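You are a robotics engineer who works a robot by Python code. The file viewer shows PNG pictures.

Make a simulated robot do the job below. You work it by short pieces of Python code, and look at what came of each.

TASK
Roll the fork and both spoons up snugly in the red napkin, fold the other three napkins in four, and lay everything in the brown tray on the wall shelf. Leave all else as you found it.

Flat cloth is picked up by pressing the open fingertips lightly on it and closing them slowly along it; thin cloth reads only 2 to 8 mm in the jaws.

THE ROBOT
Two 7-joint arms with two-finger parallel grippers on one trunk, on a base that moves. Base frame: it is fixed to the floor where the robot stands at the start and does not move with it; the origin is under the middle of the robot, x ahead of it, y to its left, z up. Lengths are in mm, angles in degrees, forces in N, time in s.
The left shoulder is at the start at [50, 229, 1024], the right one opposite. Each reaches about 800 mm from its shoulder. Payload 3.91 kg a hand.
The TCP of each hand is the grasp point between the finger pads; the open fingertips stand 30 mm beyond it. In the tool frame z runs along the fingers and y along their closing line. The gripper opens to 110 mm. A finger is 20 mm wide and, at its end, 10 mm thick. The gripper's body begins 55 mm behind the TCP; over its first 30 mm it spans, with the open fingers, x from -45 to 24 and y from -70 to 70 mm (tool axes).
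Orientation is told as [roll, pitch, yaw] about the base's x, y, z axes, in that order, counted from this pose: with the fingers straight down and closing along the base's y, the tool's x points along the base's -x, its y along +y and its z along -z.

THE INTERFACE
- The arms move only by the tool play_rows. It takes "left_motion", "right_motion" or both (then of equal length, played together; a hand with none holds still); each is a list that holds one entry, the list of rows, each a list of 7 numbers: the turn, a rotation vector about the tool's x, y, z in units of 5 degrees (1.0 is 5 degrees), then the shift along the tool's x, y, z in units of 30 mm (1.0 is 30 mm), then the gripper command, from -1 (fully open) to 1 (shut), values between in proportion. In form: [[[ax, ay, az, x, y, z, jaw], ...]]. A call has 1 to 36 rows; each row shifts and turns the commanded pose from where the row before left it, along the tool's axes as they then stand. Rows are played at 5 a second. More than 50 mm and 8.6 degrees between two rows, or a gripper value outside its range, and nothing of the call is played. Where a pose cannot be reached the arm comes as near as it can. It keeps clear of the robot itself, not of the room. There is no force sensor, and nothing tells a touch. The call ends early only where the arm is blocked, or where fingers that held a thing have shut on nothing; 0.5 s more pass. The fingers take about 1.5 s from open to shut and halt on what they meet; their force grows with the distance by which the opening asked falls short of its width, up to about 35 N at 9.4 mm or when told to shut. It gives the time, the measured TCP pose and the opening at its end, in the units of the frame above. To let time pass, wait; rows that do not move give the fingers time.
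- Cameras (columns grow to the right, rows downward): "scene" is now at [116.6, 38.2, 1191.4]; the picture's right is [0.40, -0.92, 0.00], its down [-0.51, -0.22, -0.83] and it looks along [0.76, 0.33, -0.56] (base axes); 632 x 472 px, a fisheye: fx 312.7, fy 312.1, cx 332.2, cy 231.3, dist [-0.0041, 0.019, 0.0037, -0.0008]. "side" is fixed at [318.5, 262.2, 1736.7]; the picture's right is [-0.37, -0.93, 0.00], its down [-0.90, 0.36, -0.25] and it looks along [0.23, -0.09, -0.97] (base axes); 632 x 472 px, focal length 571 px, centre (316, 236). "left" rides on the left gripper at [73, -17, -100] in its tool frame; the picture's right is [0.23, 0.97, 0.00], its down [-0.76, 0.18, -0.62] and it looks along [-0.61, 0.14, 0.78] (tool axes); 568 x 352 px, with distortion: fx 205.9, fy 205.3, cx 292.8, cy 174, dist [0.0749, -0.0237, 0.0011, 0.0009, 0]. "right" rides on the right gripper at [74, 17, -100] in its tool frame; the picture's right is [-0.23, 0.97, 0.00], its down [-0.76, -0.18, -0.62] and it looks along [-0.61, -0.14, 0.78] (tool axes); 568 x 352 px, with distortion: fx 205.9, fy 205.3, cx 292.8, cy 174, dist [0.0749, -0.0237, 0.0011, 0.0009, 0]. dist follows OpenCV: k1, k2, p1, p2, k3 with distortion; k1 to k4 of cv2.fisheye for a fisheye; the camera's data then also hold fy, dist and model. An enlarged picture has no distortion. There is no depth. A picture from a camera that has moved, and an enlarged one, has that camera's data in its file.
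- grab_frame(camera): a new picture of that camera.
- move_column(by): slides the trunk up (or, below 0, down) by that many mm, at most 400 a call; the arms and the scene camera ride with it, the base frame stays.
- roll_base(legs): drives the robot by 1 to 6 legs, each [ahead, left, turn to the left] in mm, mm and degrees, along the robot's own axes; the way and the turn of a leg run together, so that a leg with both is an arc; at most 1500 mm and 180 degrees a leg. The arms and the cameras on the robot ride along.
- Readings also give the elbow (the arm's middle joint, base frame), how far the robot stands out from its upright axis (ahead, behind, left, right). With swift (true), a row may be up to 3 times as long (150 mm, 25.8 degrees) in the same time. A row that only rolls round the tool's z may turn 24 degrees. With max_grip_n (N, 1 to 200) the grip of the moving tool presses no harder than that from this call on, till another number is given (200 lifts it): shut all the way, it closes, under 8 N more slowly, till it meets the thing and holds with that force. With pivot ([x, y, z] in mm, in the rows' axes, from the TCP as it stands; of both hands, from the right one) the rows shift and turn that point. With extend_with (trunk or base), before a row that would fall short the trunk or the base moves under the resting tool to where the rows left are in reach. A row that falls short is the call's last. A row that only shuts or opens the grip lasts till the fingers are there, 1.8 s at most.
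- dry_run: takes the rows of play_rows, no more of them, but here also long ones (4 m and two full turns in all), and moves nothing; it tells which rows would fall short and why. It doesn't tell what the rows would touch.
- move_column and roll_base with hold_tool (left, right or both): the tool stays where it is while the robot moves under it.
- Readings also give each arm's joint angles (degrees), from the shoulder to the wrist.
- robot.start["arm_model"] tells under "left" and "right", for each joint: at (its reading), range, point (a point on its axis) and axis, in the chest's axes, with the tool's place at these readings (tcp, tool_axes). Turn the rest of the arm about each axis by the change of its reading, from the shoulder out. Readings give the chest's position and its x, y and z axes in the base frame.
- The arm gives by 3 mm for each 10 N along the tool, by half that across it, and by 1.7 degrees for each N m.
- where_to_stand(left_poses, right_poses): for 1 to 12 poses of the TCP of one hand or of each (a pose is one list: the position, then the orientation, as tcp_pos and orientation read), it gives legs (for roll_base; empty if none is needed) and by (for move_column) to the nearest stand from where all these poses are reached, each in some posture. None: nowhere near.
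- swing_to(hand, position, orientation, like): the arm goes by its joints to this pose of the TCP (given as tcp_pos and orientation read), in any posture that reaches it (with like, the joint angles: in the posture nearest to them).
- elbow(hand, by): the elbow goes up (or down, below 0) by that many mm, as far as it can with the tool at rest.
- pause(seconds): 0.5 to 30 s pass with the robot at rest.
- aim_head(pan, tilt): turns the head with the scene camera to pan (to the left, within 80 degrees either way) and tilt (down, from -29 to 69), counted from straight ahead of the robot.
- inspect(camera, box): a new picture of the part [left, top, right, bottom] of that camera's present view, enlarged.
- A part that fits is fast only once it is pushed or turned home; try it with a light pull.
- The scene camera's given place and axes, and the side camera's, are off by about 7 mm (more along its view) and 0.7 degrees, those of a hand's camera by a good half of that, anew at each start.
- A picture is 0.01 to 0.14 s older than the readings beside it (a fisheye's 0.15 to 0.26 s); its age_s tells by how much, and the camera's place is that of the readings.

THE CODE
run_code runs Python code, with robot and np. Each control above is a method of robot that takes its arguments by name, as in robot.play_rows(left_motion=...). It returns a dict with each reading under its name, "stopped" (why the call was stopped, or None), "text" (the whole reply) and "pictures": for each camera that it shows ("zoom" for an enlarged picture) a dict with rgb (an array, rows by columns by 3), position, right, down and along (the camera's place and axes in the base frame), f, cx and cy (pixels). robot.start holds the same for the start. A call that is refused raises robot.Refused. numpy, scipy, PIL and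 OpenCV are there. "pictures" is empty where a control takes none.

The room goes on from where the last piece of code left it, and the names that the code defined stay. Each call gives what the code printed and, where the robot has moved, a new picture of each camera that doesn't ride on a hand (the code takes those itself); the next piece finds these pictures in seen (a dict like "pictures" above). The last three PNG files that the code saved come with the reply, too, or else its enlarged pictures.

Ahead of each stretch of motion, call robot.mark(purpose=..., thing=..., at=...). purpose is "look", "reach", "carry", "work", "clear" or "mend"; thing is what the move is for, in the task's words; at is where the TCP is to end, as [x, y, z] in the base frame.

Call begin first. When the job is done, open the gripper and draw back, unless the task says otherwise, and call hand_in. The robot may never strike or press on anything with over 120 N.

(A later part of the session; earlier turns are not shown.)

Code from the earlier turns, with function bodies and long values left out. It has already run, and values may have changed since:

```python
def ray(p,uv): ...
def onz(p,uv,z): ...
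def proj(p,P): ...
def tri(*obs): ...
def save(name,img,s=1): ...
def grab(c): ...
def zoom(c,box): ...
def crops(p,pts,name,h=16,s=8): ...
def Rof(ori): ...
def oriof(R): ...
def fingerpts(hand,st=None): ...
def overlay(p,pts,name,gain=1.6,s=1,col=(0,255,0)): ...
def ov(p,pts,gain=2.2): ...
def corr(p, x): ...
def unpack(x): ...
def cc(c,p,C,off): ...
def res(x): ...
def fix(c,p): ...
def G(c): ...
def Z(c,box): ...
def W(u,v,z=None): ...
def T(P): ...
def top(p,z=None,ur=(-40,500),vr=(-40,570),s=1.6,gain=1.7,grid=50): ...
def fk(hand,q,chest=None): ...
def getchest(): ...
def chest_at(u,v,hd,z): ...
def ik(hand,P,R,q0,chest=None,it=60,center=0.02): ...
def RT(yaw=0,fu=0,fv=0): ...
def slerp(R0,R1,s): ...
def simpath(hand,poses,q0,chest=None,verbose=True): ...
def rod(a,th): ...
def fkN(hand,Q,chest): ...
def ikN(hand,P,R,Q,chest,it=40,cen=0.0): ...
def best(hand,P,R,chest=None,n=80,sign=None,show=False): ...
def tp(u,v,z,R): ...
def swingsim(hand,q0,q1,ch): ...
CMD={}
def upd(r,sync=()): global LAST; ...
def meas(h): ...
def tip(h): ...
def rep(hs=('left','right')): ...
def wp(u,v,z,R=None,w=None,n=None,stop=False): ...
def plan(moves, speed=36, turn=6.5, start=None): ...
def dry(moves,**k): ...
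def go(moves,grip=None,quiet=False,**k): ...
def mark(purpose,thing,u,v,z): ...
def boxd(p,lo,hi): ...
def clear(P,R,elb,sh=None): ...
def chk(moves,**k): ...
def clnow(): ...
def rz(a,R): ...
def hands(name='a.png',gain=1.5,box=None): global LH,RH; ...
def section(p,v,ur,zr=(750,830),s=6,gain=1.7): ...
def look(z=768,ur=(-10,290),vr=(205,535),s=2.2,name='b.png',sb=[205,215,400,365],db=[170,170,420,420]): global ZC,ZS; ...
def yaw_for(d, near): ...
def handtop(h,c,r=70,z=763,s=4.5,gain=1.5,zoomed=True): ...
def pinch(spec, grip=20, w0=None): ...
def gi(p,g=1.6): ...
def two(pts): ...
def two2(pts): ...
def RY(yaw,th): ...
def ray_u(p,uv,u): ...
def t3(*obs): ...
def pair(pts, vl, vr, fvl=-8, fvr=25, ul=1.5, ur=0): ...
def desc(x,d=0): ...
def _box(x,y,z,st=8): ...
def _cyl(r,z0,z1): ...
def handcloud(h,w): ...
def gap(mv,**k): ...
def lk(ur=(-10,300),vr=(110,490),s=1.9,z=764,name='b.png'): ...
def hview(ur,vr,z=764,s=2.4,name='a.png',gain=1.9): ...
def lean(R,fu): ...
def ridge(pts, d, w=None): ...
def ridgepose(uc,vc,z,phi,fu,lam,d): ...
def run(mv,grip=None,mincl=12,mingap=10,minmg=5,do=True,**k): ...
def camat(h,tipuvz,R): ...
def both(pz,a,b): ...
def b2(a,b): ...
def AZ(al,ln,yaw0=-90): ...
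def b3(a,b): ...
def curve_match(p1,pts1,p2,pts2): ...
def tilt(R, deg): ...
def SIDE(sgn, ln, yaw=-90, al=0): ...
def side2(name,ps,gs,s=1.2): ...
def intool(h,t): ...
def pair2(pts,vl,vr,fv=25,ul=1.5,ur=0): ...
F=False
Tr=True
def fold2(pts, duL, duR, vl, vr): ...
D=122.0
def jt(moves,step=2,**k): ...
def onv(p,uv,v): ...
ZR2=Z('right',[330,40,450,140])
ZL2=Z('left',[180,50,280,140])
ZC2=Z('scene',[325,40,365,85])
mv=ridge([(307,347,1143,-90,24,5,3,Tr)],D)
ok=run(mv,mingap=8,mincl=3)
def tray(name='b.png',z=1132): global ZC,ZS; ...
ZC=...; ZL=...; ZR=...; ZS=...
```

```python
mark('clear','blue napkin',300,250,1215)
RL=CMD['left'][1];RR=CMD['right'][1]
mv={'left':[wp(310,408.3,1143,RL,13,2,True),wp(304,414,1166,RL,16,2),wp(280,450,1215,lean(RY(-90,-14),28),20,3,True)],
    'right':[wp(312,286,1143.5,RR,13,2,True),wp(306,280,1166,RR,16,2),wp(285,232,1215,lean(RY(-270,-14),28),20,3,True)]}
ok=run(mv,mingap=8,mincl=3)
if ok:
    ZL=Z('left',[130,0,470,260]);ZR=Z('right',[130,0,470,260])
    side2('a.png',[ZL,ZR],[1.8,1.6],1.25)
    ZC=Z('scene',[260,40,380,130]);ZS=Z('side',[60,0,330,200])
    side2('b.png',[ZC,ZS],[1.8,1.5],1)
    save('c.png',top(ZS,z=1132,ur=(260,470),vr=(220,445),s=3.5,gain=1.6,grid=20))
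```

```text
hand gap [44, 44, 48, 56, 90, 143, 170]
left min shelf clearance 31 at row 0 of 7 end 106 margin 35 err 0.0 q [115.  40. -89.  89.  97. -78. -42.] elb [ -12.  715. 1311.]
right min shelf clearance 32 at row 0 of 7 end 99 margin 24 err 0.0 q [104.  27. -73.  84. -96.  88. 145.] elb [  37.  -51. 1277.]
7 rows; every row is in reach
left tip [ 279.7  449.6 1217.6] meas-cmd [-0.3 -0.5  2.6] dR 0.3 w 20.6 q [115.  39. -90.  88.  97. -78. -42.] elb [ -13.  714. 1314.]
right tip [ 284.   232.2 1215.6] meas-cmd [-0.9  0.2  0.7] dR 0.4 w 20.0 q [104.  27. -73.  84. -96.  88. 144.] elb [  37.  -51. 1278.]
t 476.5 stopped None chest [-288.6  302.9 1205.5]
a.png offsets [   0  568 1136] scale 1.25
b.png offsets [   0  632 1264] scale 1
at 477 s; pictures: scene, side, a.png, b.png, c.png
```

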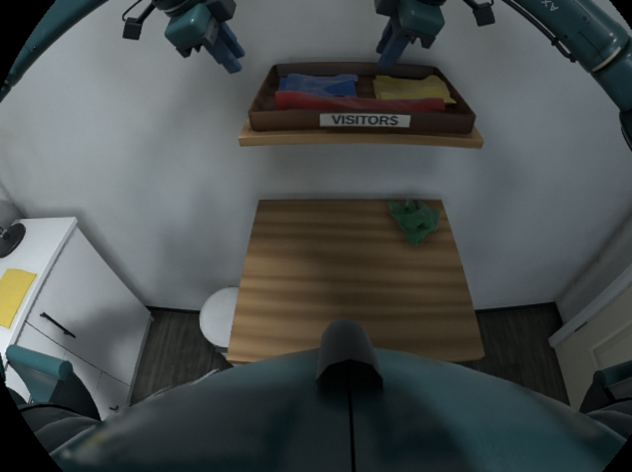

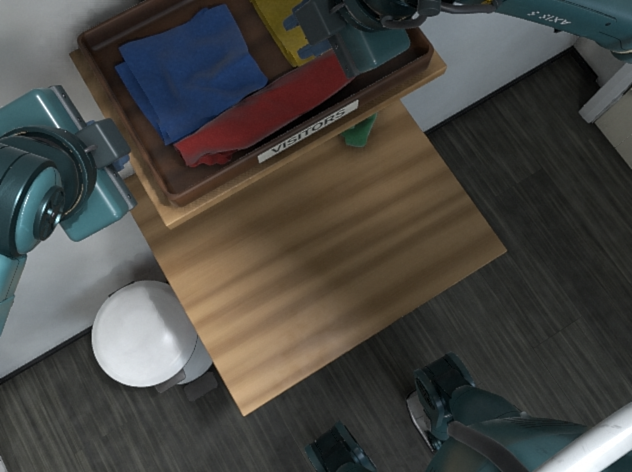

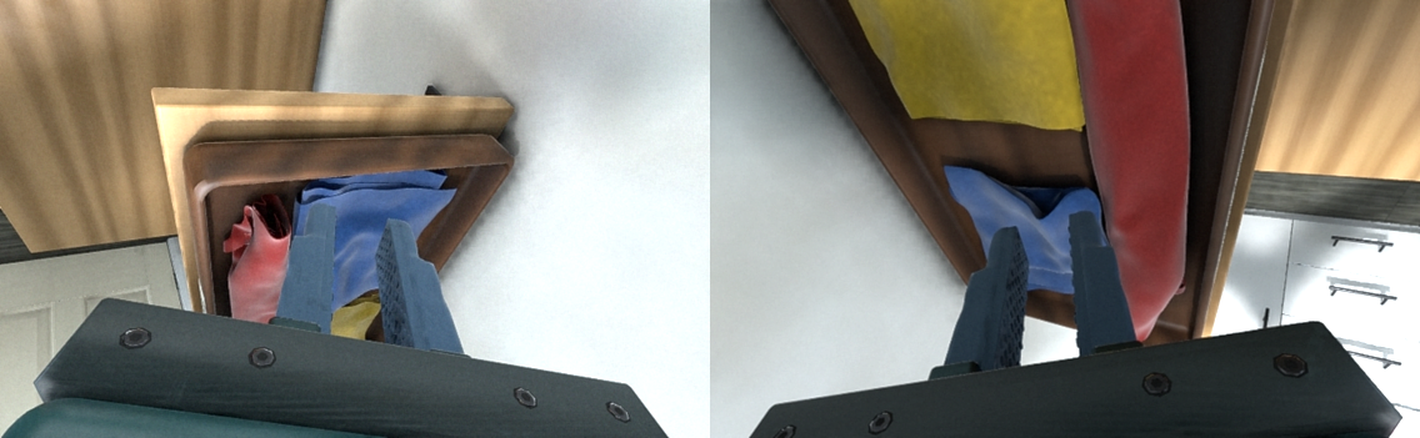

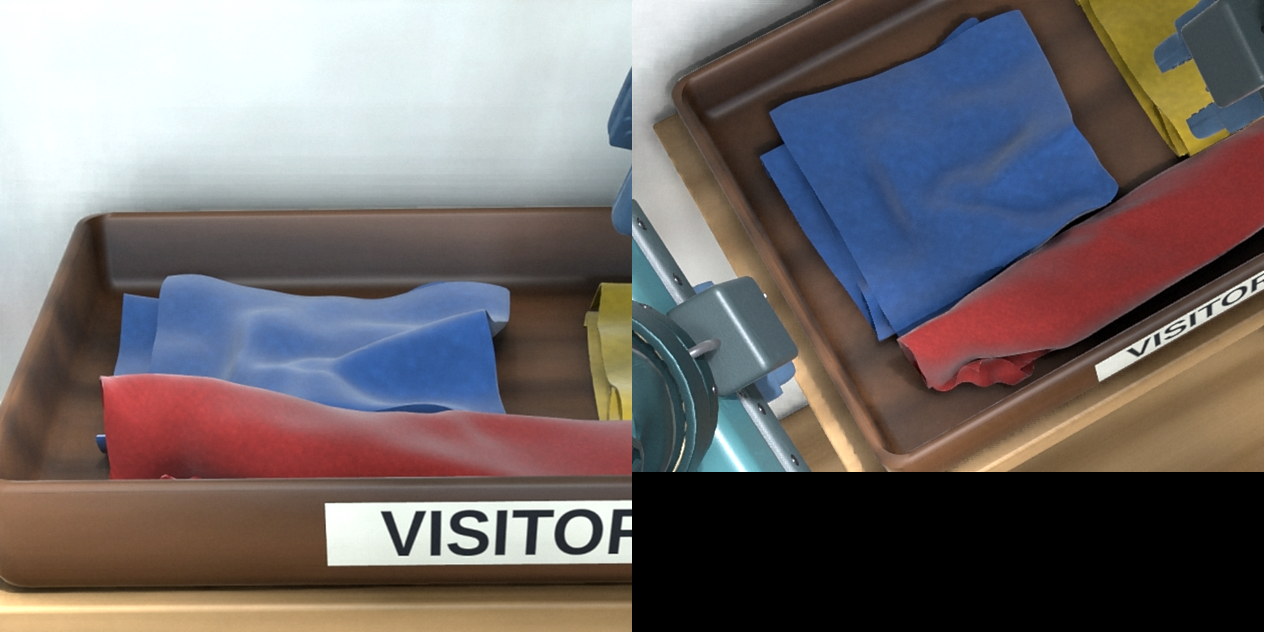

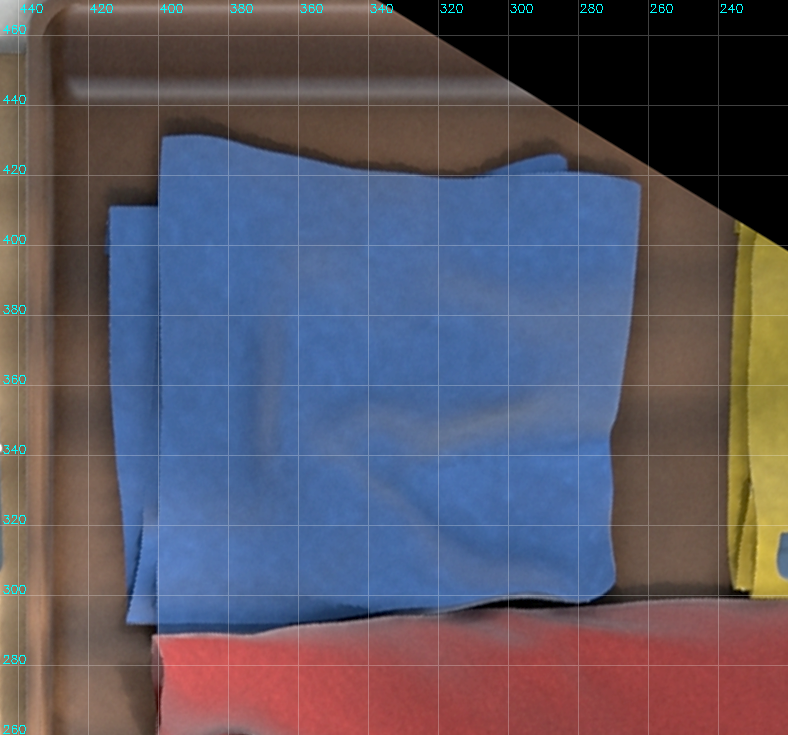

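```python
print('kink',t3((ZC,(486,311)),(ZS,(1072-632,160)),(ZR,((1040-710)/1.25,220/1.25))))
print('top far right',t3((ZC,(509,289)),(ZS,(1019-632,11)),(ZR,((945-710)/1.25,166/1.25))))
print('top far left',t3((ZC,(160,283)),(ZS,(769-632,110)),(ZL,(457/1.25,189/1.25))))
print('low far left',t3((ZC,(124,294)),(ZS,(760-632,155)),(ZL,(447/1.25,174/1.25))))
save('a.png',gi(Z('right',[220,70,370,190]),2.2),1.6)
save('b.png',gi(Z('left',[240,100,380,200]),2.2),1.6)
```

```text
kink (array([ 320.3,  280.2, 1160.3]), array([ 5.6, 10. ,  5.5]))
top far right (array([ 412.7,  262.9, 1137.1]), array([1.2, 0.9, 1.2]))
top far left (array([ 423.3,  398.2, 1141.3]), array([3.6, 1.3, 2.6]))
low far left (array([ 404.7,  412.2, 1141.6]), array([0.7, 0.7, 0.9]))
at 477 s; pictures: a.png, b.png
```

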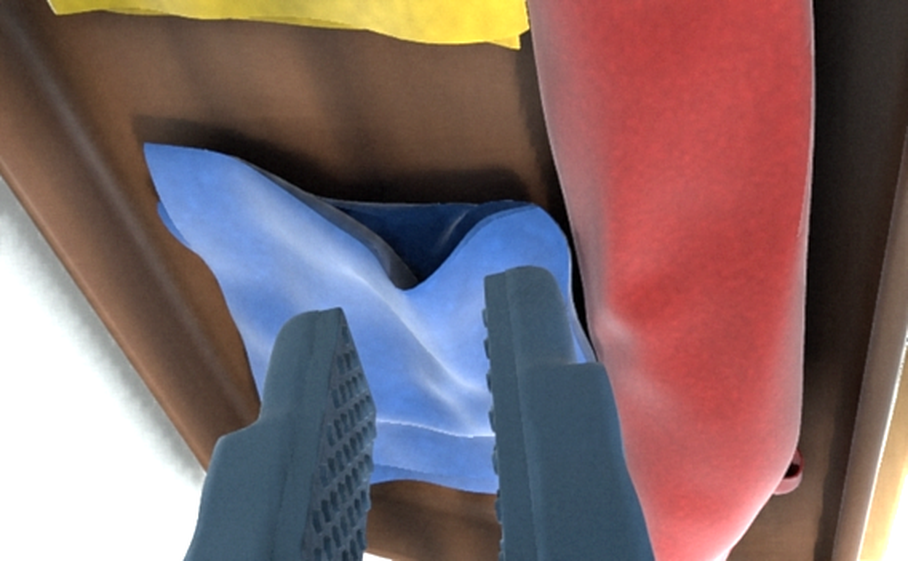

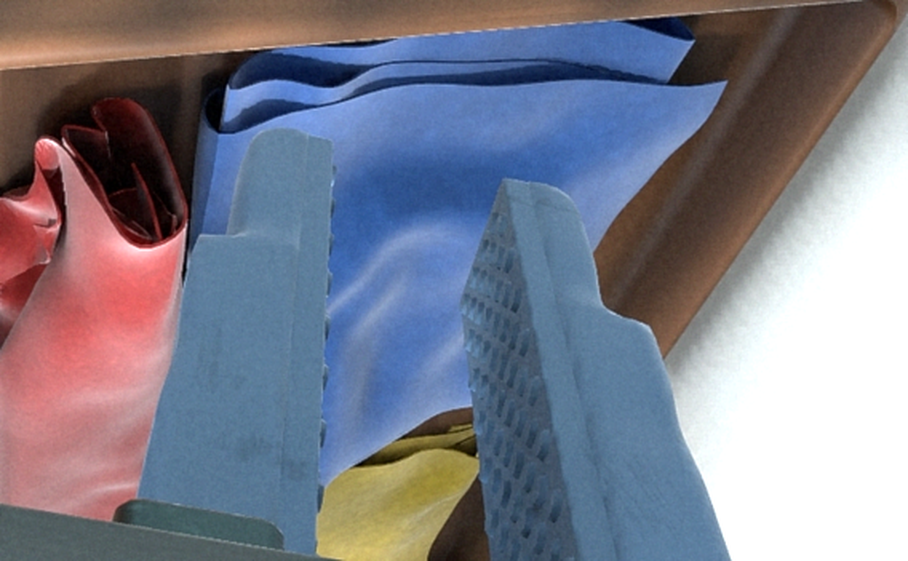

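```python
print(t3((ZC,(486,311)),(ZR,((1040-710)/1.25,220/1.25))),t3((ZS,(1072-632,150)),(ZR,((1040-710)/1.25,220/1.25))),t3((ZC,(486,311)),(ZS,(1072-632,140))))
for z in (1145,1150,1155): print(z,T(onz(ZR,((1040-710)/1.25,220/1.25),z)).round(),T(onz(ZC,(486,311),z)).round())
```

```text
(array([ 324.1,  276.1, 1162.9]), array([0.8, 0.8])) (array([ 324.8,  282.6, 1154.1]), array([4.3, 4.3])) (array([ 318.5,  279.9, 1165. ]), array([3.2, 3.2]))
1145 [[ 337.  294. 1145.]] [[ 374.  274. 1145.]]
1150 [[ 333.  289. 1150.]] [[ 360.  274. 1150.]]
1155 [[ 330.  283. 1155.]] [[ 347.  275. 1155.]]
at 477 s; pictures: none, as the robot has not moved
```

```python
mark('work','blue napkin',341,281,1134)
Rp=lean(RY(-270,-3),24)
mv={'right':[wp(314,276,1186,Rp,0,4),wp(324,280,1163,Rp,0,2),wp(335,281,1146,Rp,0,2),wp(342,281,1133,Rp,0,3,True),wp(338,279,1165,Rp,0,3),wp(305,250,1200,Rp,0,3,True)]}
ok=run(mv,mingap=8,mincl=3)
if ok:
    ZR=Z('right',[180,40,440,220])
    save('a.png',gi(ZR,2.0),1.4)
    ZC=Z('scene',[260,40,380,130]);ZS=Z('side',[60,0,330,200])
    side2('b.png',[ZC,ZS],[1.8,1.5],1)
    save('c.png',top(ZS,z=1135,ur=(260,470),vr=(220,445),s=3.5,gain=1.6,grid=20))
```

```text
hand gap [156, 138, 120, 110, 108, 108, 105, 104, 103, 104, 104, 104, 106, 109, 116, 129, 135]
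right min shelf clearance 22 at row 10 of 17 end 89 margin 22 err 0.0 q [108.  16. -81.  71. -96.  93. 144.] elb [  50.    8. 1301.]
17 rows; every row is in reach
right tip [ 303.9  249.8 1199.9] meas-cmd [-1.2 -0.2 -0.1] dR 0.1 w 0.6 q [106.  16. -78.  71. -98.  94. 144.] elb [  53.    8. 1294.]
t 480.3 stopped None chest [-288.7  302.9 1205.5]
b.png offsets [   0  632 1264] scale 1
at 480 s; pictures: scene, side, a.png, b.png, c.png
```

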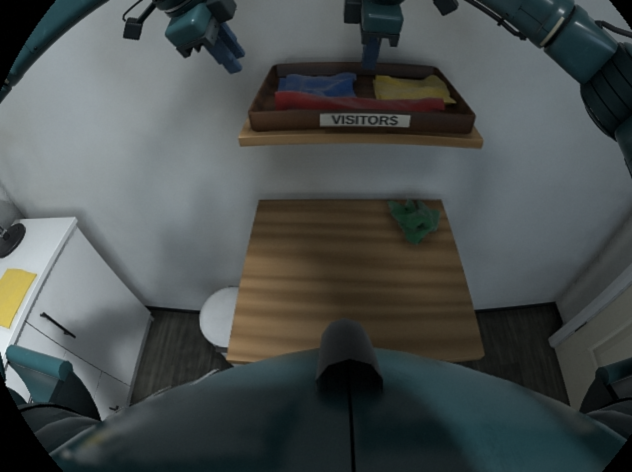

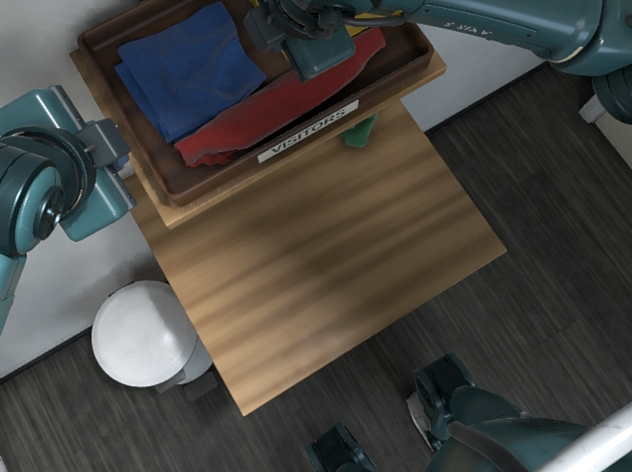

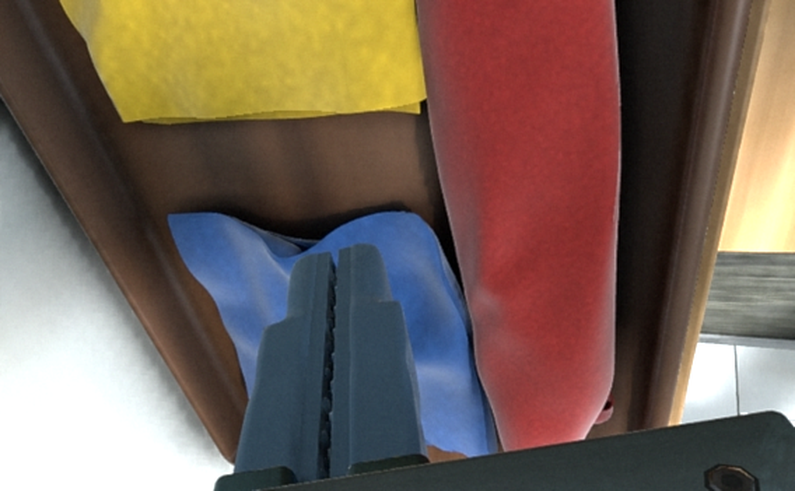

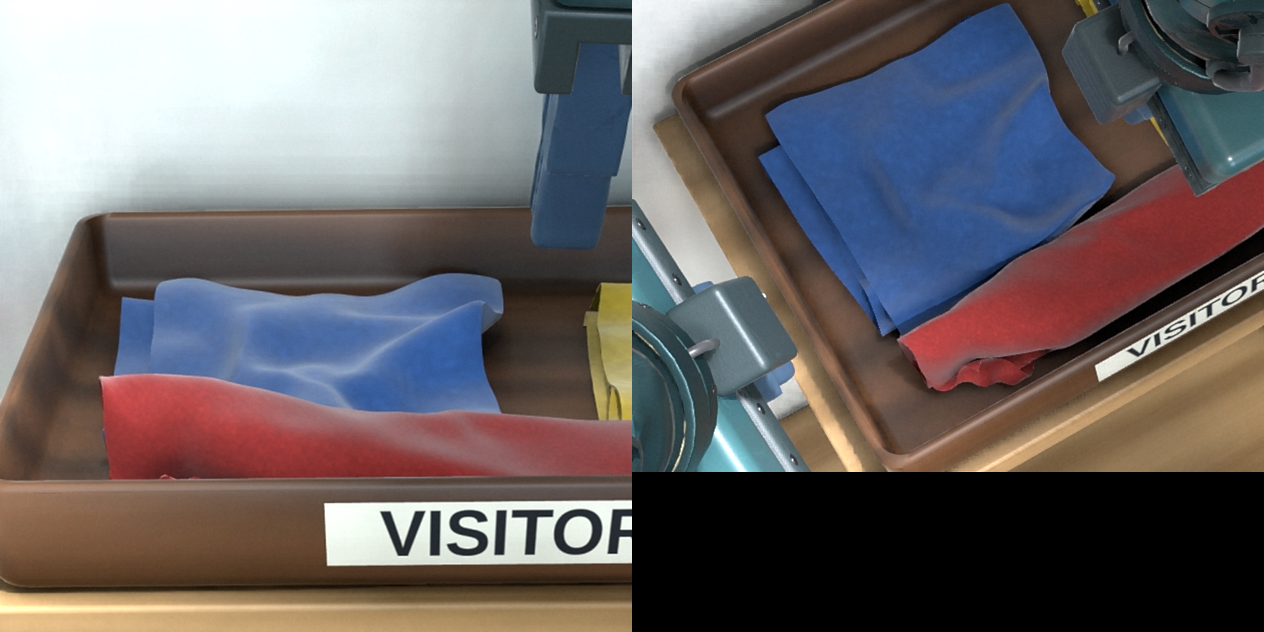

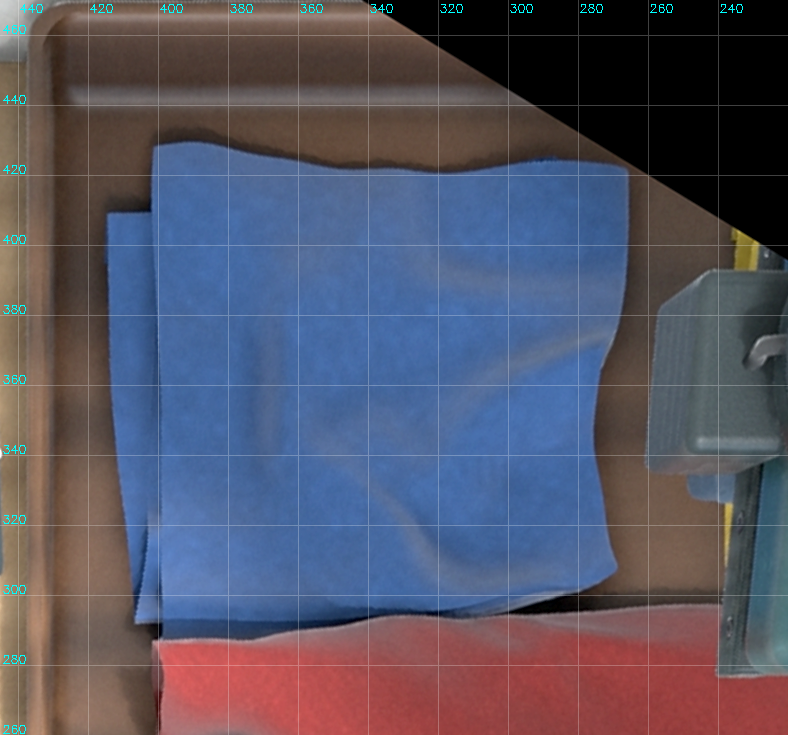

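```python
print(t3((ZC,(484,302)),(ZS,(1046-632,75))))
for z in (1145,1150,1155): print(z,T(onz(ZR,(300/1.4,256/1.4),z)).round(),T(onz(ZC,(484,302),z)).round(),T(onz(ZS,(1046-632,75),z)).round())
print(t3((ZC,(501,283)),(ZS,(1008-632,3)),(ZR,(169/1.4,215/1.4))))
```

```text
(array([ 363.1,  274.4, 1152.3]), array([0.7, 0.7]))
1145 [[ 353.  278. 1145.]] [[ 382.  274. 1145.]] [[ 368.  272. 1145.]]
1150 [[ 349.  275. 1150.]] [[ 369.  275. 1150.]] [[ 365.  273. 1150.]]
1155 [[ 346.  272. 1155.]] [[ 355.  276. 1155.]] [[ 361.  274. 1155.]]
(array([ 419.5,  265.6, 1137.4]), array([0.8, 0.7, 0.9]))
at 480 s; pictures: none, as the robot has not moved
```

```python
mark('work','blue napkin',378,282,1134)
Rp=lean(RY(-270,-3),30)
mv={'right':[wp(348,277,1172,Rp,0,3),wp(361,280,1150,Rp,0,2),wp(376,282,1133.5,Rp,0,3,True),wp(374,281,1165,Rp,0,3),wp(320,235,1215,Rp,0,3,True)]}
ok=run(mv,mingap=8,mincl=3)
if ok:
    ZR=Z('right',[180,40,440,220])
    save('a.png',gi(ZR,2.0),1.4)
    ZC=Z('scene',[260,40,380,130]);ZS=Z('side',[60,0,330,200])
    side2('b.png',[ZC,ZS],[1.8,1.5],1)
    save('c.png',top(ZS,z=1135,ur=(260,470),vr=(220,445),s=3.5,gain=1.6,grid=20))
```

```text
hand gap [127, 117, 110, 106, 105, 105, 105, 105, 105, 105, 106, 120, 139, 150]
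right min shelf clearance 12 at row 7 of 14 end 94 margin 24 err 0.0 q [ 108.   19.  -80.   73. -101.   90.  144.] elb [  47.   -6. 1301.]
14 rows; every row is in reach
right tip [ 320.1  234.8 1215.4] meas-cmd [ 0.1 -0.2  0.5] dR 0.2 w 0.6 q [ 107.   19.  -78.   73. -102.   91.  143.] elb [  49.   -5. 1297.]
t 483.7 stopped None chest [-288.5  303.1 1205.5]
b.png offsets [   0  632 1264] scale 1
at 484 s; pictures: scene, side, a.png, b.png, c.png
```

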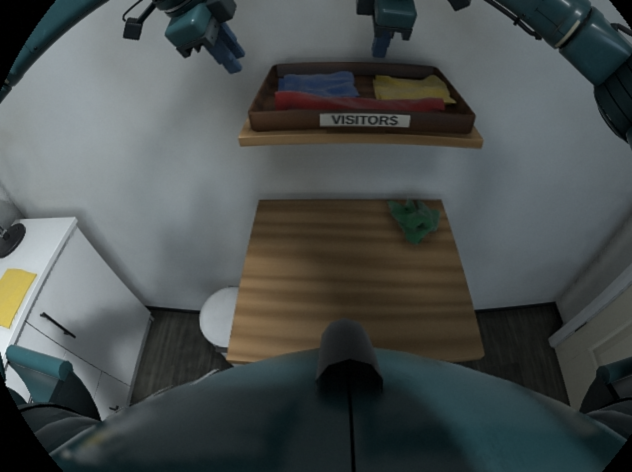

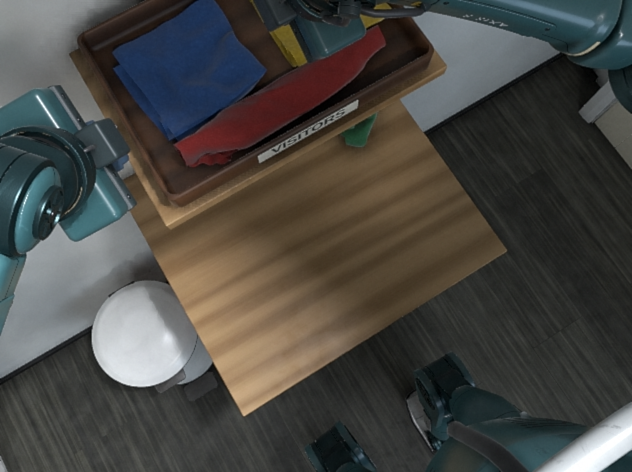

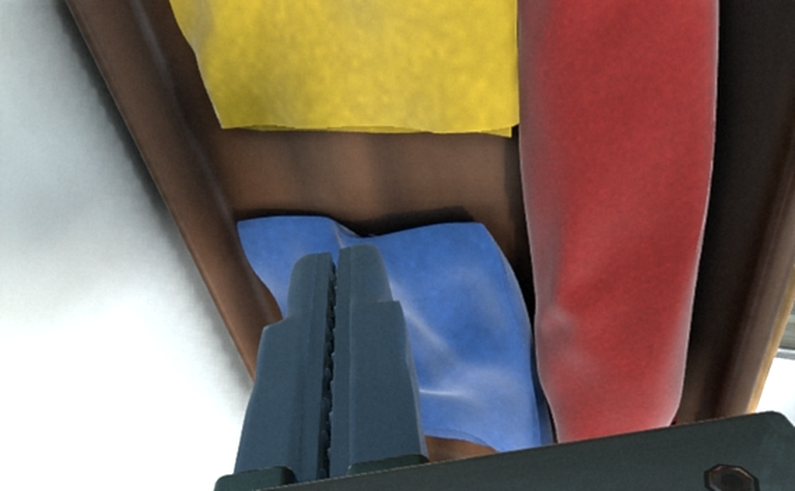

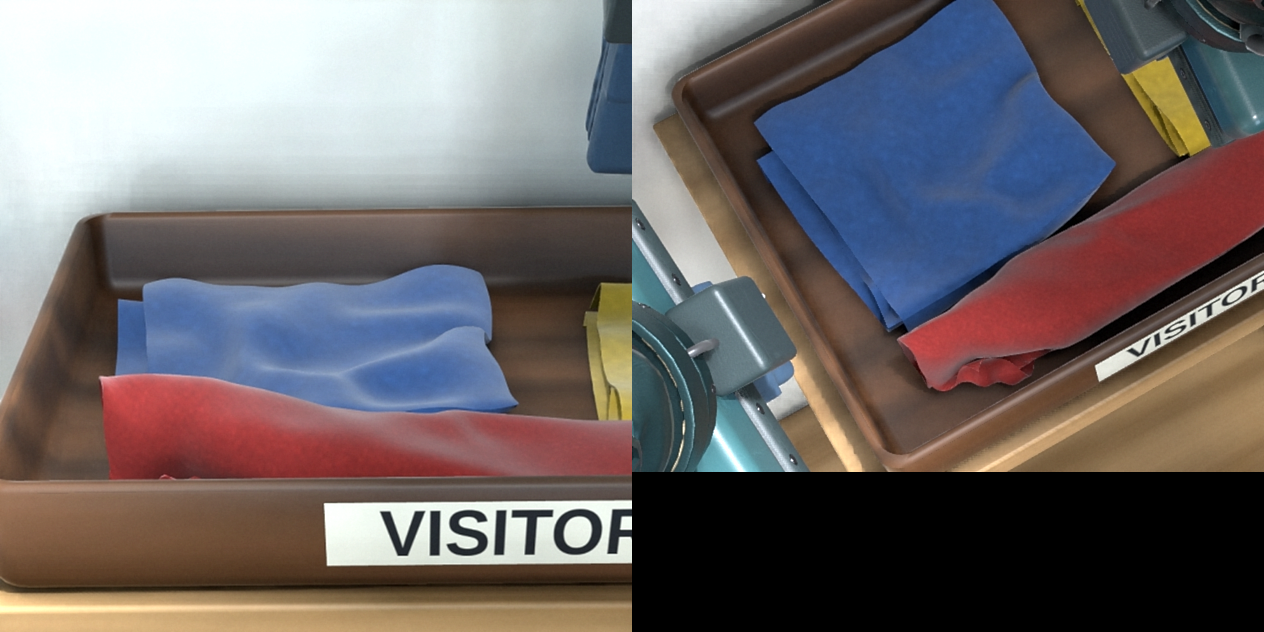

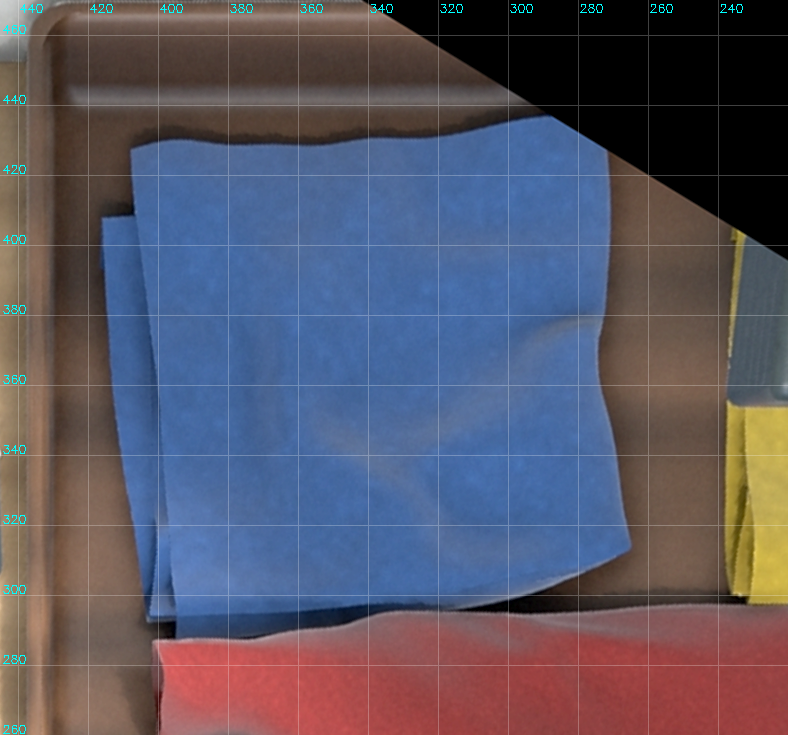

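```python
GC=Z('scene',[380,190,450,250]);GS=Z('side',[330,100,390,155])
side2('a.png',[GC,GS],[2.3,1.9],1.2)
save('b.png',top(GC,z=775,ur=(270,480),vr=(-10,200),s=4,gain=2.2,grid=20))
```

```text
a.png offsets [   0  632 1264] scale 1.2
at 484 s; pictures: a.png, b.png
```

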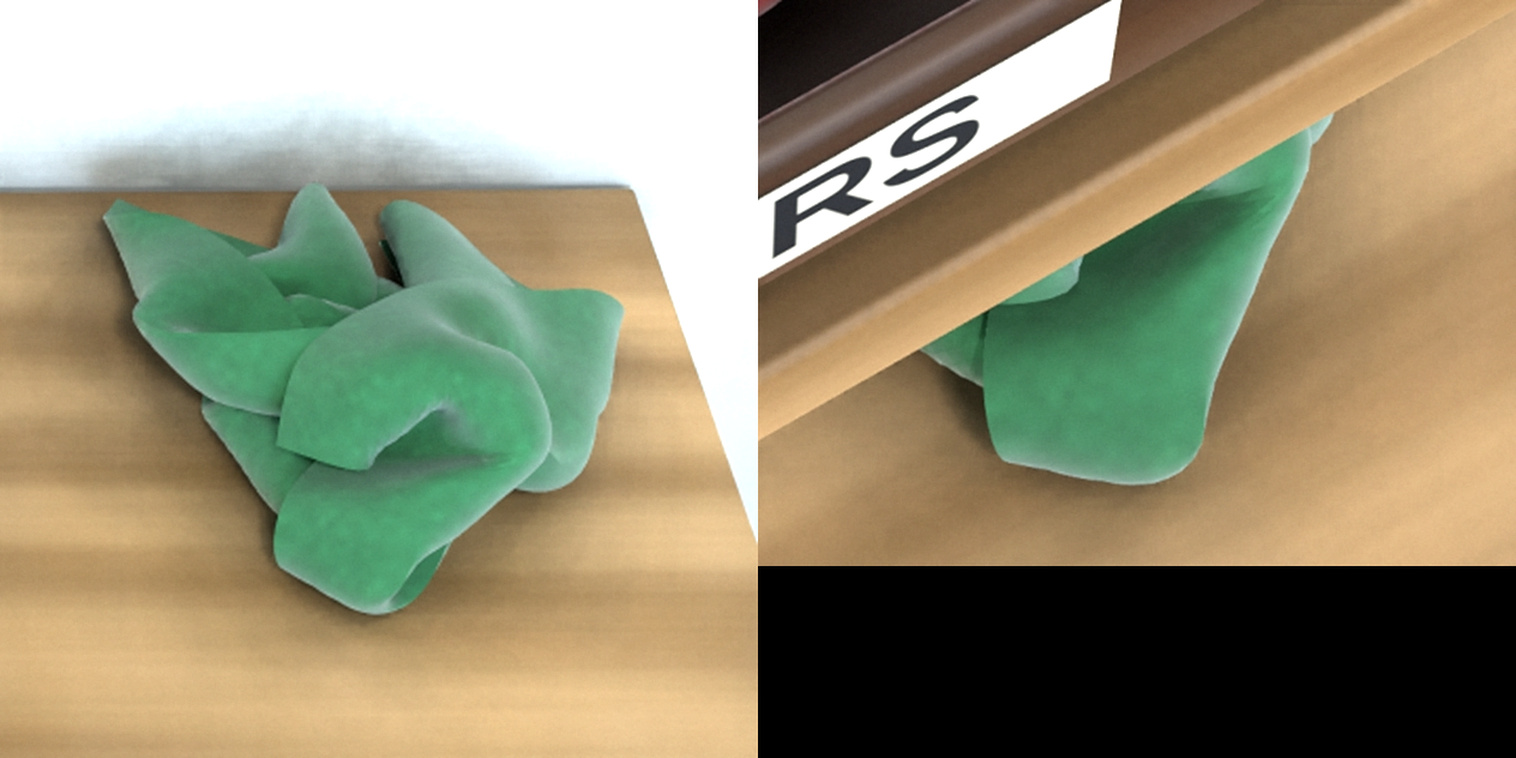

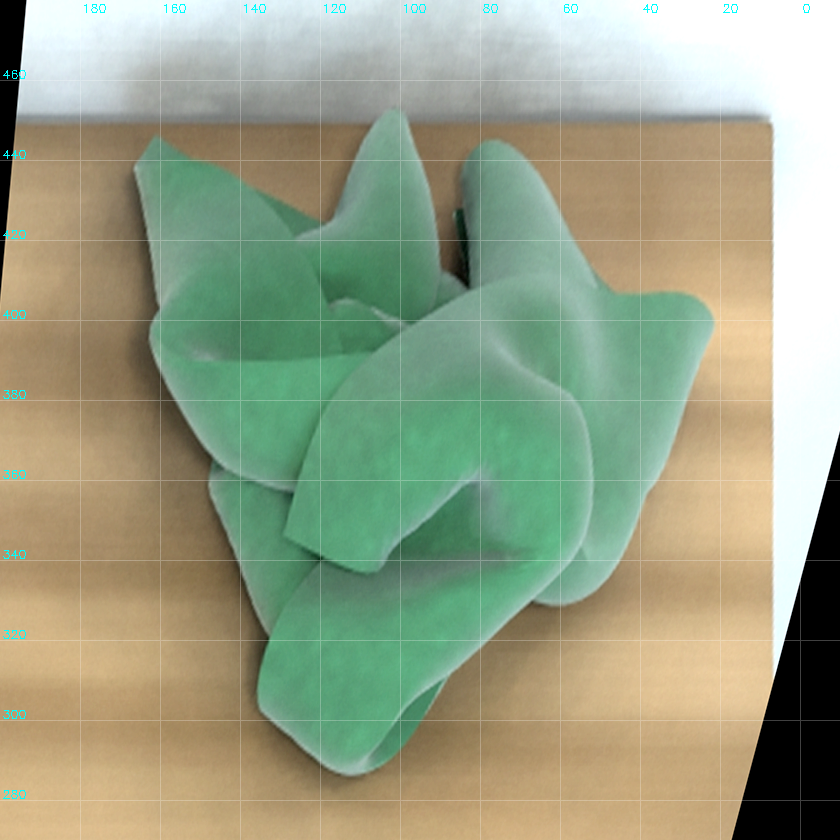

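```python
print('G1',t3((GC,(277/1.2,445/1.2)),(GS,(1001/1.2-632,303/1.2))))
print('fold end',t3((GC,(368/1.2,468/1.2)),(GS,(1076/1.2-632,287/1.2))))
print('front lobe left',t3((GC,(277/1.2,565/1.2)),(GS,(1001/1.2-632,461/1.2))))
mark('reach','green napkin',300,155,825)
mv={'right':[wp(190,215,1210,lean(RT(-245),22),20,5),wp(125,200,1090,lean(RT(-205),20),30,6),wp(140,195,935,lean(RT(-165),26),30,6),wp(225,185,858,AZ(-30,42,-105),30,5),wp(300,155,825,AZ(-35,50),30,4,True)],
    'left':[wp(180,470,1205,RT(-90,20,-18),30,5),wp(110,480,1120,RT(-90,12,-28),40,6),wp(90,480,1020,RT(-90,5,-42),40,6),wp(85,478,960,SIDE(-1,56,-90),40,5),wp(85,475,930,SIDE(-1,65,-90),40,4,True)]}
ok=run(mv,do=False,turn=8);jt(mv,3,turn=8)
```

```text
G1 (array([323.1, 132.3, 801.5]), array([4.6, 4.6]))
fold end (array([323. , 111.4, 791.2]), array([0.3, 0.3]))
front lobe left (array([311.2, 132.8, 765.4]), array([0.1, 0.1]))
hand gap [157, 164, 172, 180, 186, 190, 192, 195, 199, 203, 203, 201, 200, 202, 204, 203, 203, 197, 189, 183, 180, 175, 165, 158, 154, 155, 157]
right min shelf clearance 37 at row 14 of 27 end 61 margin 13 err 0.0 q [  83.   10. -128.   78. -138.   76.   40.] elb [  67.   40. 1157.]
left min shelf clearance 93 at row 14 of 27 end 163 margin 12 err 0.0 q [  64.   73.  -94.  106.  152.  -47. -102.] elb [-140.  823. 1156.]
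27 rows; every row is in reach
right
   0 [ 299.  232. 1214.] [ 107.   21.  -78.   78. -101.   93.  143.] 22 97
   3 [ 211.  219. 1212.] [110.  27. -77.  96. -92. 101. 139.] 14 127
   6 [ 159.  209. 1187.] [110.  32. -78. 108. -87. 101. 129.] 14 128
   9 [ 128.  202. 1114.] [105.  37. -83. 121. -92.  96. 116.] 19 95
   12 [ 127.  198. 1037.] [  99.   38.  -91.  126. -104.   89.  101.] 18 52
   15 [136. 196. 955.] [  92.   37. -103.  126. -121.   81.   86.] 18 37
   18 [159. 193. 904.] [  90.   29. -112.  119. -130.   82.   73.] 25 52
   21 [208. 188. 868.] [  89.   18. -120.  104. -134.   83.   59.] 27 91
   24 [271. 169. 837.] [  85.   11. -126.   87. -137.   79.   46.] 21 68
   26 [300. 155. 825.] [  83.   10. -128.   78. -138.   76.   40.] 19 61
left
   0 [ 264.  453. 1214.] [115.  42. -89.  92.  98. -79. -41.] 36 112
   3 [ 198.  467. 1208.] [117.  50. -87. 103. 105. -82. -37.] 33 135
   6 [ 151.  475. 1187.] [115.  58. -86. 112. 110. -81. -35.] 32 138
   9 [ 117.  480. 1136.] [110.  66. -88. 121. 112. -74. -37.] 23 115
   12 [ 101.  480. 1086.] [102.  72. -90. 124. 113. -66. -42.] 20 99
   15 [  92.  480. 1034.] [ 93.  76. -94. 123. 116. -57. -53.] 21 94
   18 [ 88. 480. 997.] [ 85.  77. -96. 120. 124. -51. -65.] 24 106
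   21 [ 85. 478. 969.] [ 78.  76. -97. 115. 134. -48. -79.] 29 125
   24 [ 85. 476. 941.] [ 69.  74. -96. 109. 147. -47. -95.] 17 152
   26 [ 85. 475. 930.] [  64.   73.  -94.  106.  152.  -47. -102.] 12 163
at 484 s; pictures: scene, side
```

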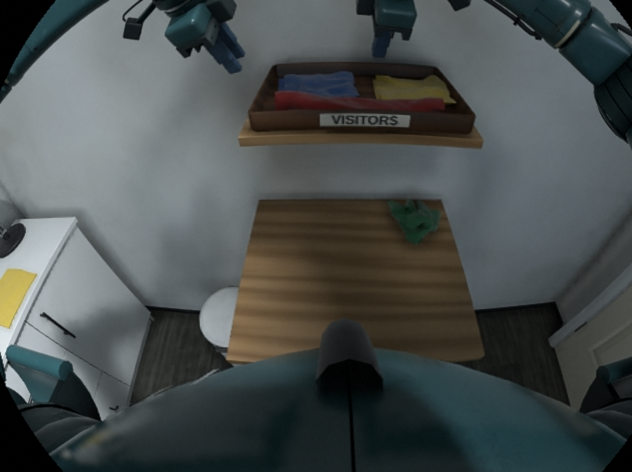

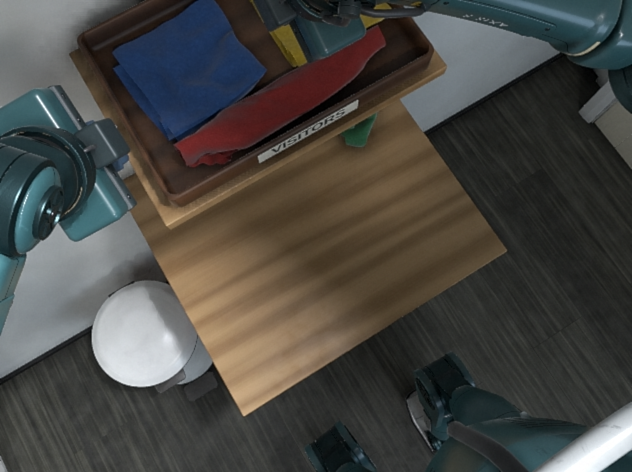

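```python
mv['left']=[wp(190,468,1207,RT(-90,21,-17),30,5),wp(125,478,1140,RT(-90,14,-26),40,6),wp(97,480,1060,RT(-90,7,-37),40,6),wp(87,479,1005,SIDE(-1,47,-90),40,5),wp(85,478,975,SIDE(-1,55,-90),40,4,True)]
ok=run(mv,turn=8)
if ok:
    ZR=Z('right',[160,20,440,220]);GC=Z('scene',[380,190,450,250]);GS=Z('side',[330,100,390,155])
    save('a.png',gi(ZR,2.0),2)
    side2('b.png',[GC,GS],[2.3,1.9],1)
```

```text
hand gap [156, 162, 169, 177, 183, 185, 187, 190, 193, 197, 197, 196, 198, 200, 204, 203, 203, 195, 190, 188, 173, 160, 151, 146, 147, 151, 154]
right min shelf clearance 37 at row 14 of 27 end 61 margin 13 err 0.0 q [  83.   10. -128.   78. -138.   76.   40.] elb [  67.   40. 1157.]
left min shelf clearance 92 at row 16 of 27 end 124 margin 21 err 0.0 q [ 78.  76. -96. 115. 136. -49. -79.] elb [-149.  829. 1183.]
27 rows; every row is in reach
right tip [298.7 155.4 825.2] meas-cmd [-1.3  0.3  0.3] dR 0.5 w 29.9 q [  83.   10. -127.   79. -139.   76.   39.] elb [  66.   36. 1156.]
left tip [ 84.2 478.1 977.5] meas-cmd [-0.8  0.   2.6] dR 0.4 w 38.6 q [ 75.  76. -93. 115. 135. -50. -78.] elb [-151.  829. 1181.]
t 489.5 stopped None chest [-288.5  302.9 1205.9]
b.png offsets [   0  632 1264] scale 1
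at 489 s; pictures: scene, side, a.png, b.png
```

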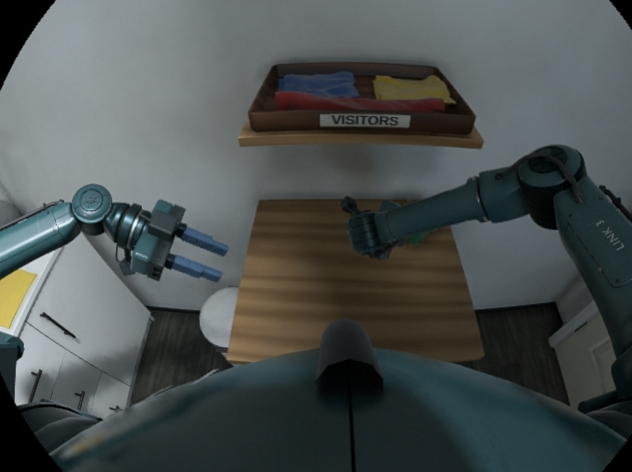

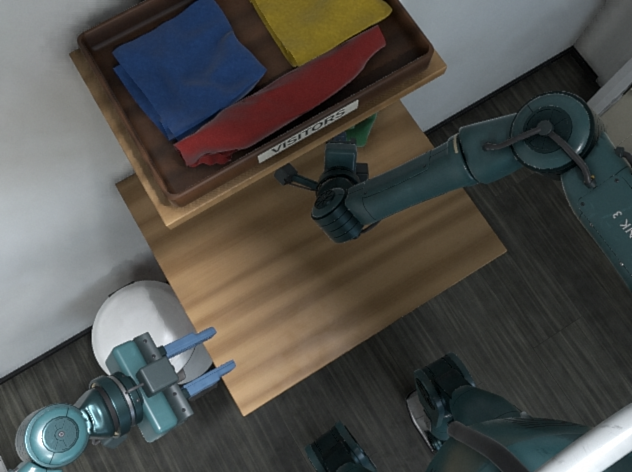

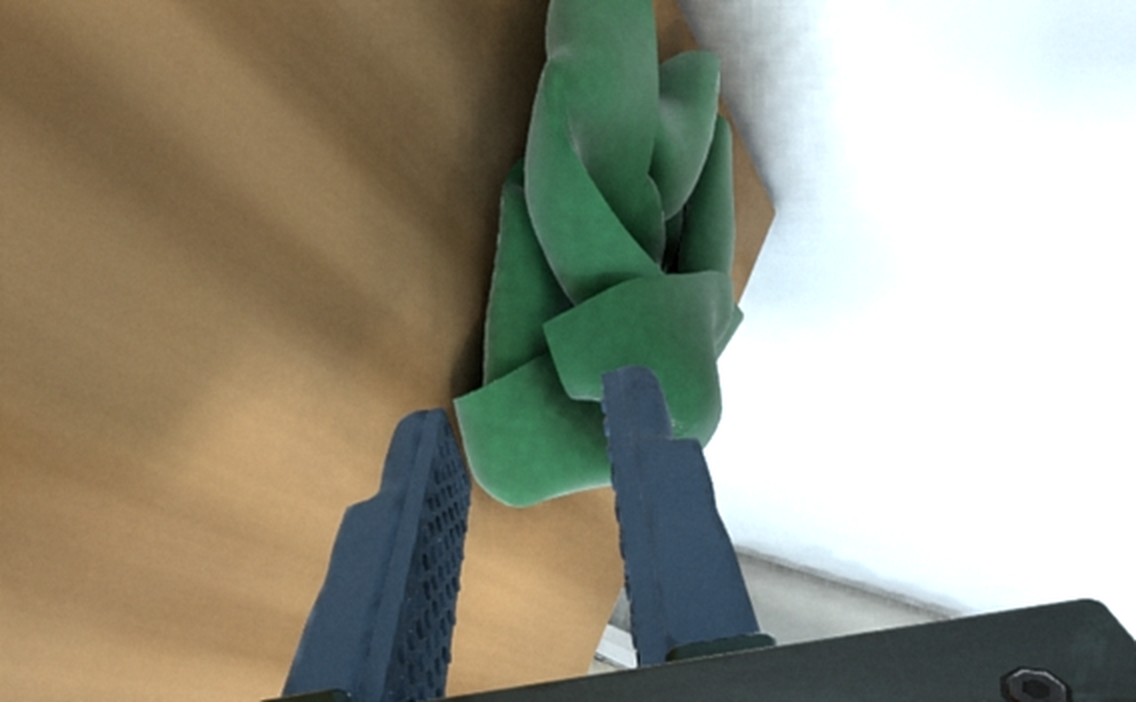

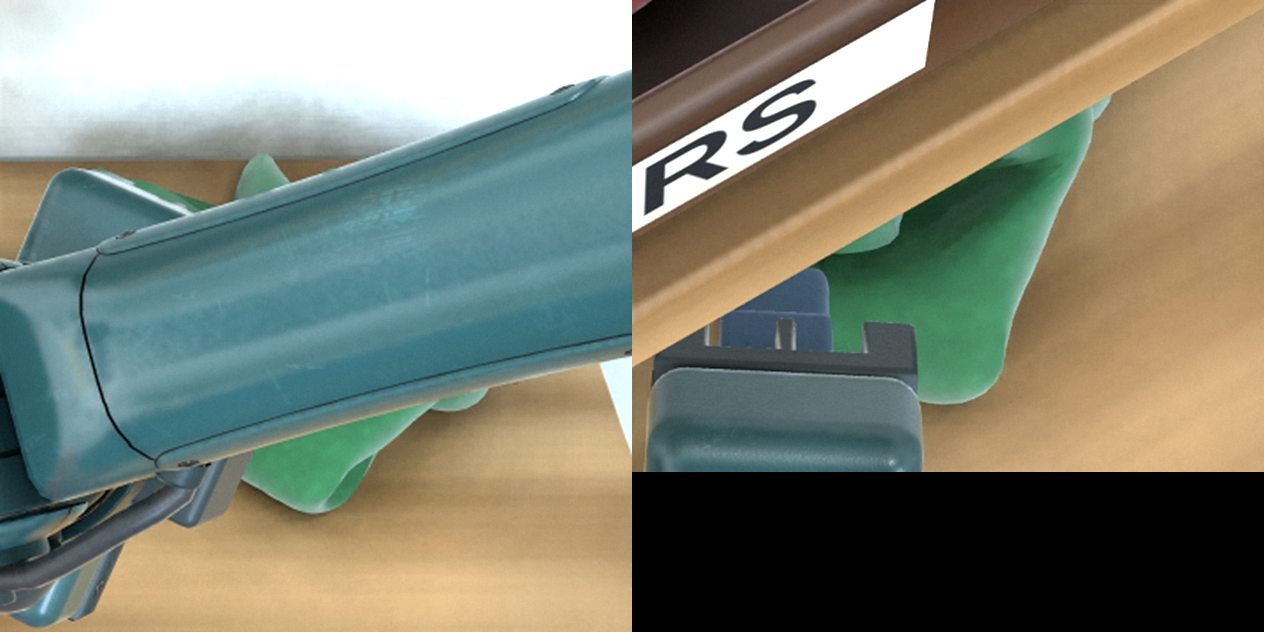

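```python
s=lambda x,y:(x/1.2,y/1.2)
q=lambda x,y:(x/2,y/2)
print('G1',t3((GC,s(277,445)),(ZR,q(543,324))))
print('fold end',t3((GC,s(368,469)),(ZR,q(575,399)),(GS,s(1076-758.4,287))))
print('edge1');curve_match(ZR,[q(560,314),q(580,304),q(610,288),q(640,277),q(680,273)],GC,[s(277,445),s(282,410),s(290,375),s(308,345),s(330,325),s(365,305),s(400,290),s(440,280)])
print('lobe edge');curve_match(ZR,[q(456,400),q(480,388),q(510,372),q(545,354)],GC,[s(277,565),s(274,545),s(278,515),s(292,487),s(315,463)])
print('left lobe');curve_match(ZR,[q(573,303),q(555,275),q(535,230),q(525,180)],GC,[s(280,415),s(240,410),s(200,392),s(165,360),s(138,330)])
ZR2=Z('right',[260,70,360,160]);save('a.png',gi(ZR2,2.6),2)
```

```text
G1 (array([331.1, 133.7, 794.5]), array([1.6, 1.6]))
fold end (array([321. , 112.3, 796. ]), array([1.5, 1.5, 0.9]))
edge1
    [335.  133.4 800. ] 0.0
    [338.7 132.4 803.8] 0.0
    [345.3 129.4 808.2] 0.0
    [351.8 124.1 811.3] 0.0
    [361.  111.6 813.1] 0.0
lobe edge
    [306.9 136.3 780.9] 0.0
    [311.6 135.5 786.5] 0.0
    [318.9 131.  789.6] 0.0
    [327.8 123.5 790.1] 1.1
left lobe
    [318.5 171.5 837.8] 0.0
    [326.8 165.8 825.4] 0.0
    [340.6 159.3 808.1] 0.0
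    [353.7 158.4 797.4] 0.0
at 489 s; pictures: a.png
```

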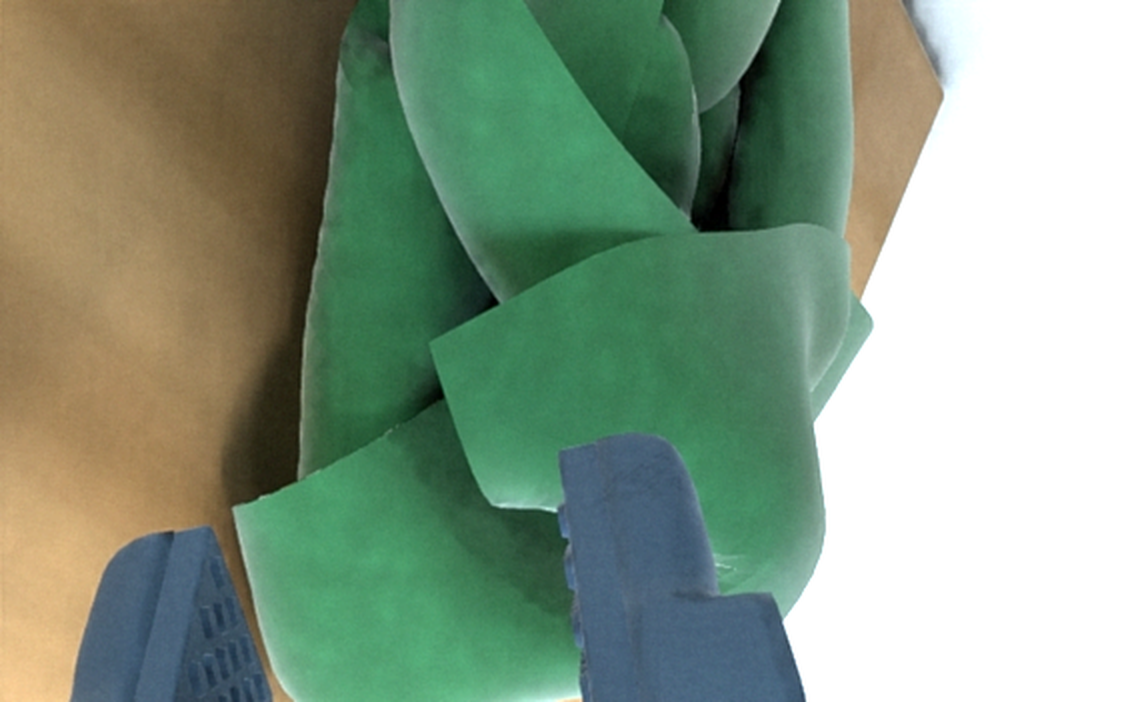

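```python
ZR_old=ZR
az=-55;ln=60
dh=np.array([np.cos(np.radians(az)),np.sin(np.radians(az)),0]);lat=np.array([-dh[1],dh[0],0]);yup=dh*np.cos(np.radians(ln))+np.array([0,0,np.sin(np.radians(ln))])
C=np.array([331,133,0.]);Rg=AZ(az,ln)
def Lp(s,z,w,l=1.5): return C+s*dh+l*lat+[0,0,z]+w/2*yup
t=Lp(-13,787,48);print(t)
mark('reach','green napkin',*t)
mv={'right':[wp(*(Lp(-28,802,44)),AZ(-48,56),44,3),wp(*t,Rg,48,3,True)]}
ok=run(mv,turn=8)
if ok:
    ZR=Z('right',[180,40,420,220]);GS=Z('side',[330,100,390,155])
    save('a.png',gi(ZR,2.3),2)
```

```text
[331.7 134.7 807.8]
hand gap [146, 141, 142, 148, 157, 162]
right min shelf clearance 61 at row 0 of 6 end 79 margin 18 err 0.0 q [  70.   -5. -125.   42. -136.   83.   38.] elb [  48.  119. 1092.]
6 rows; every row is in reach
right tip [330.2 135.1 807.5] meas-cmd [-1.5  0.3 -0.2] dR 0.3 w 47.0 q [  71.   -5. -126.   43. -135.   82.   39.] elb [  49.  118. 1095.]
t 491.1 stopped None chest [-288.5  302.9 1205.9]
at 491 s; pictures: scene, side, a.png
```

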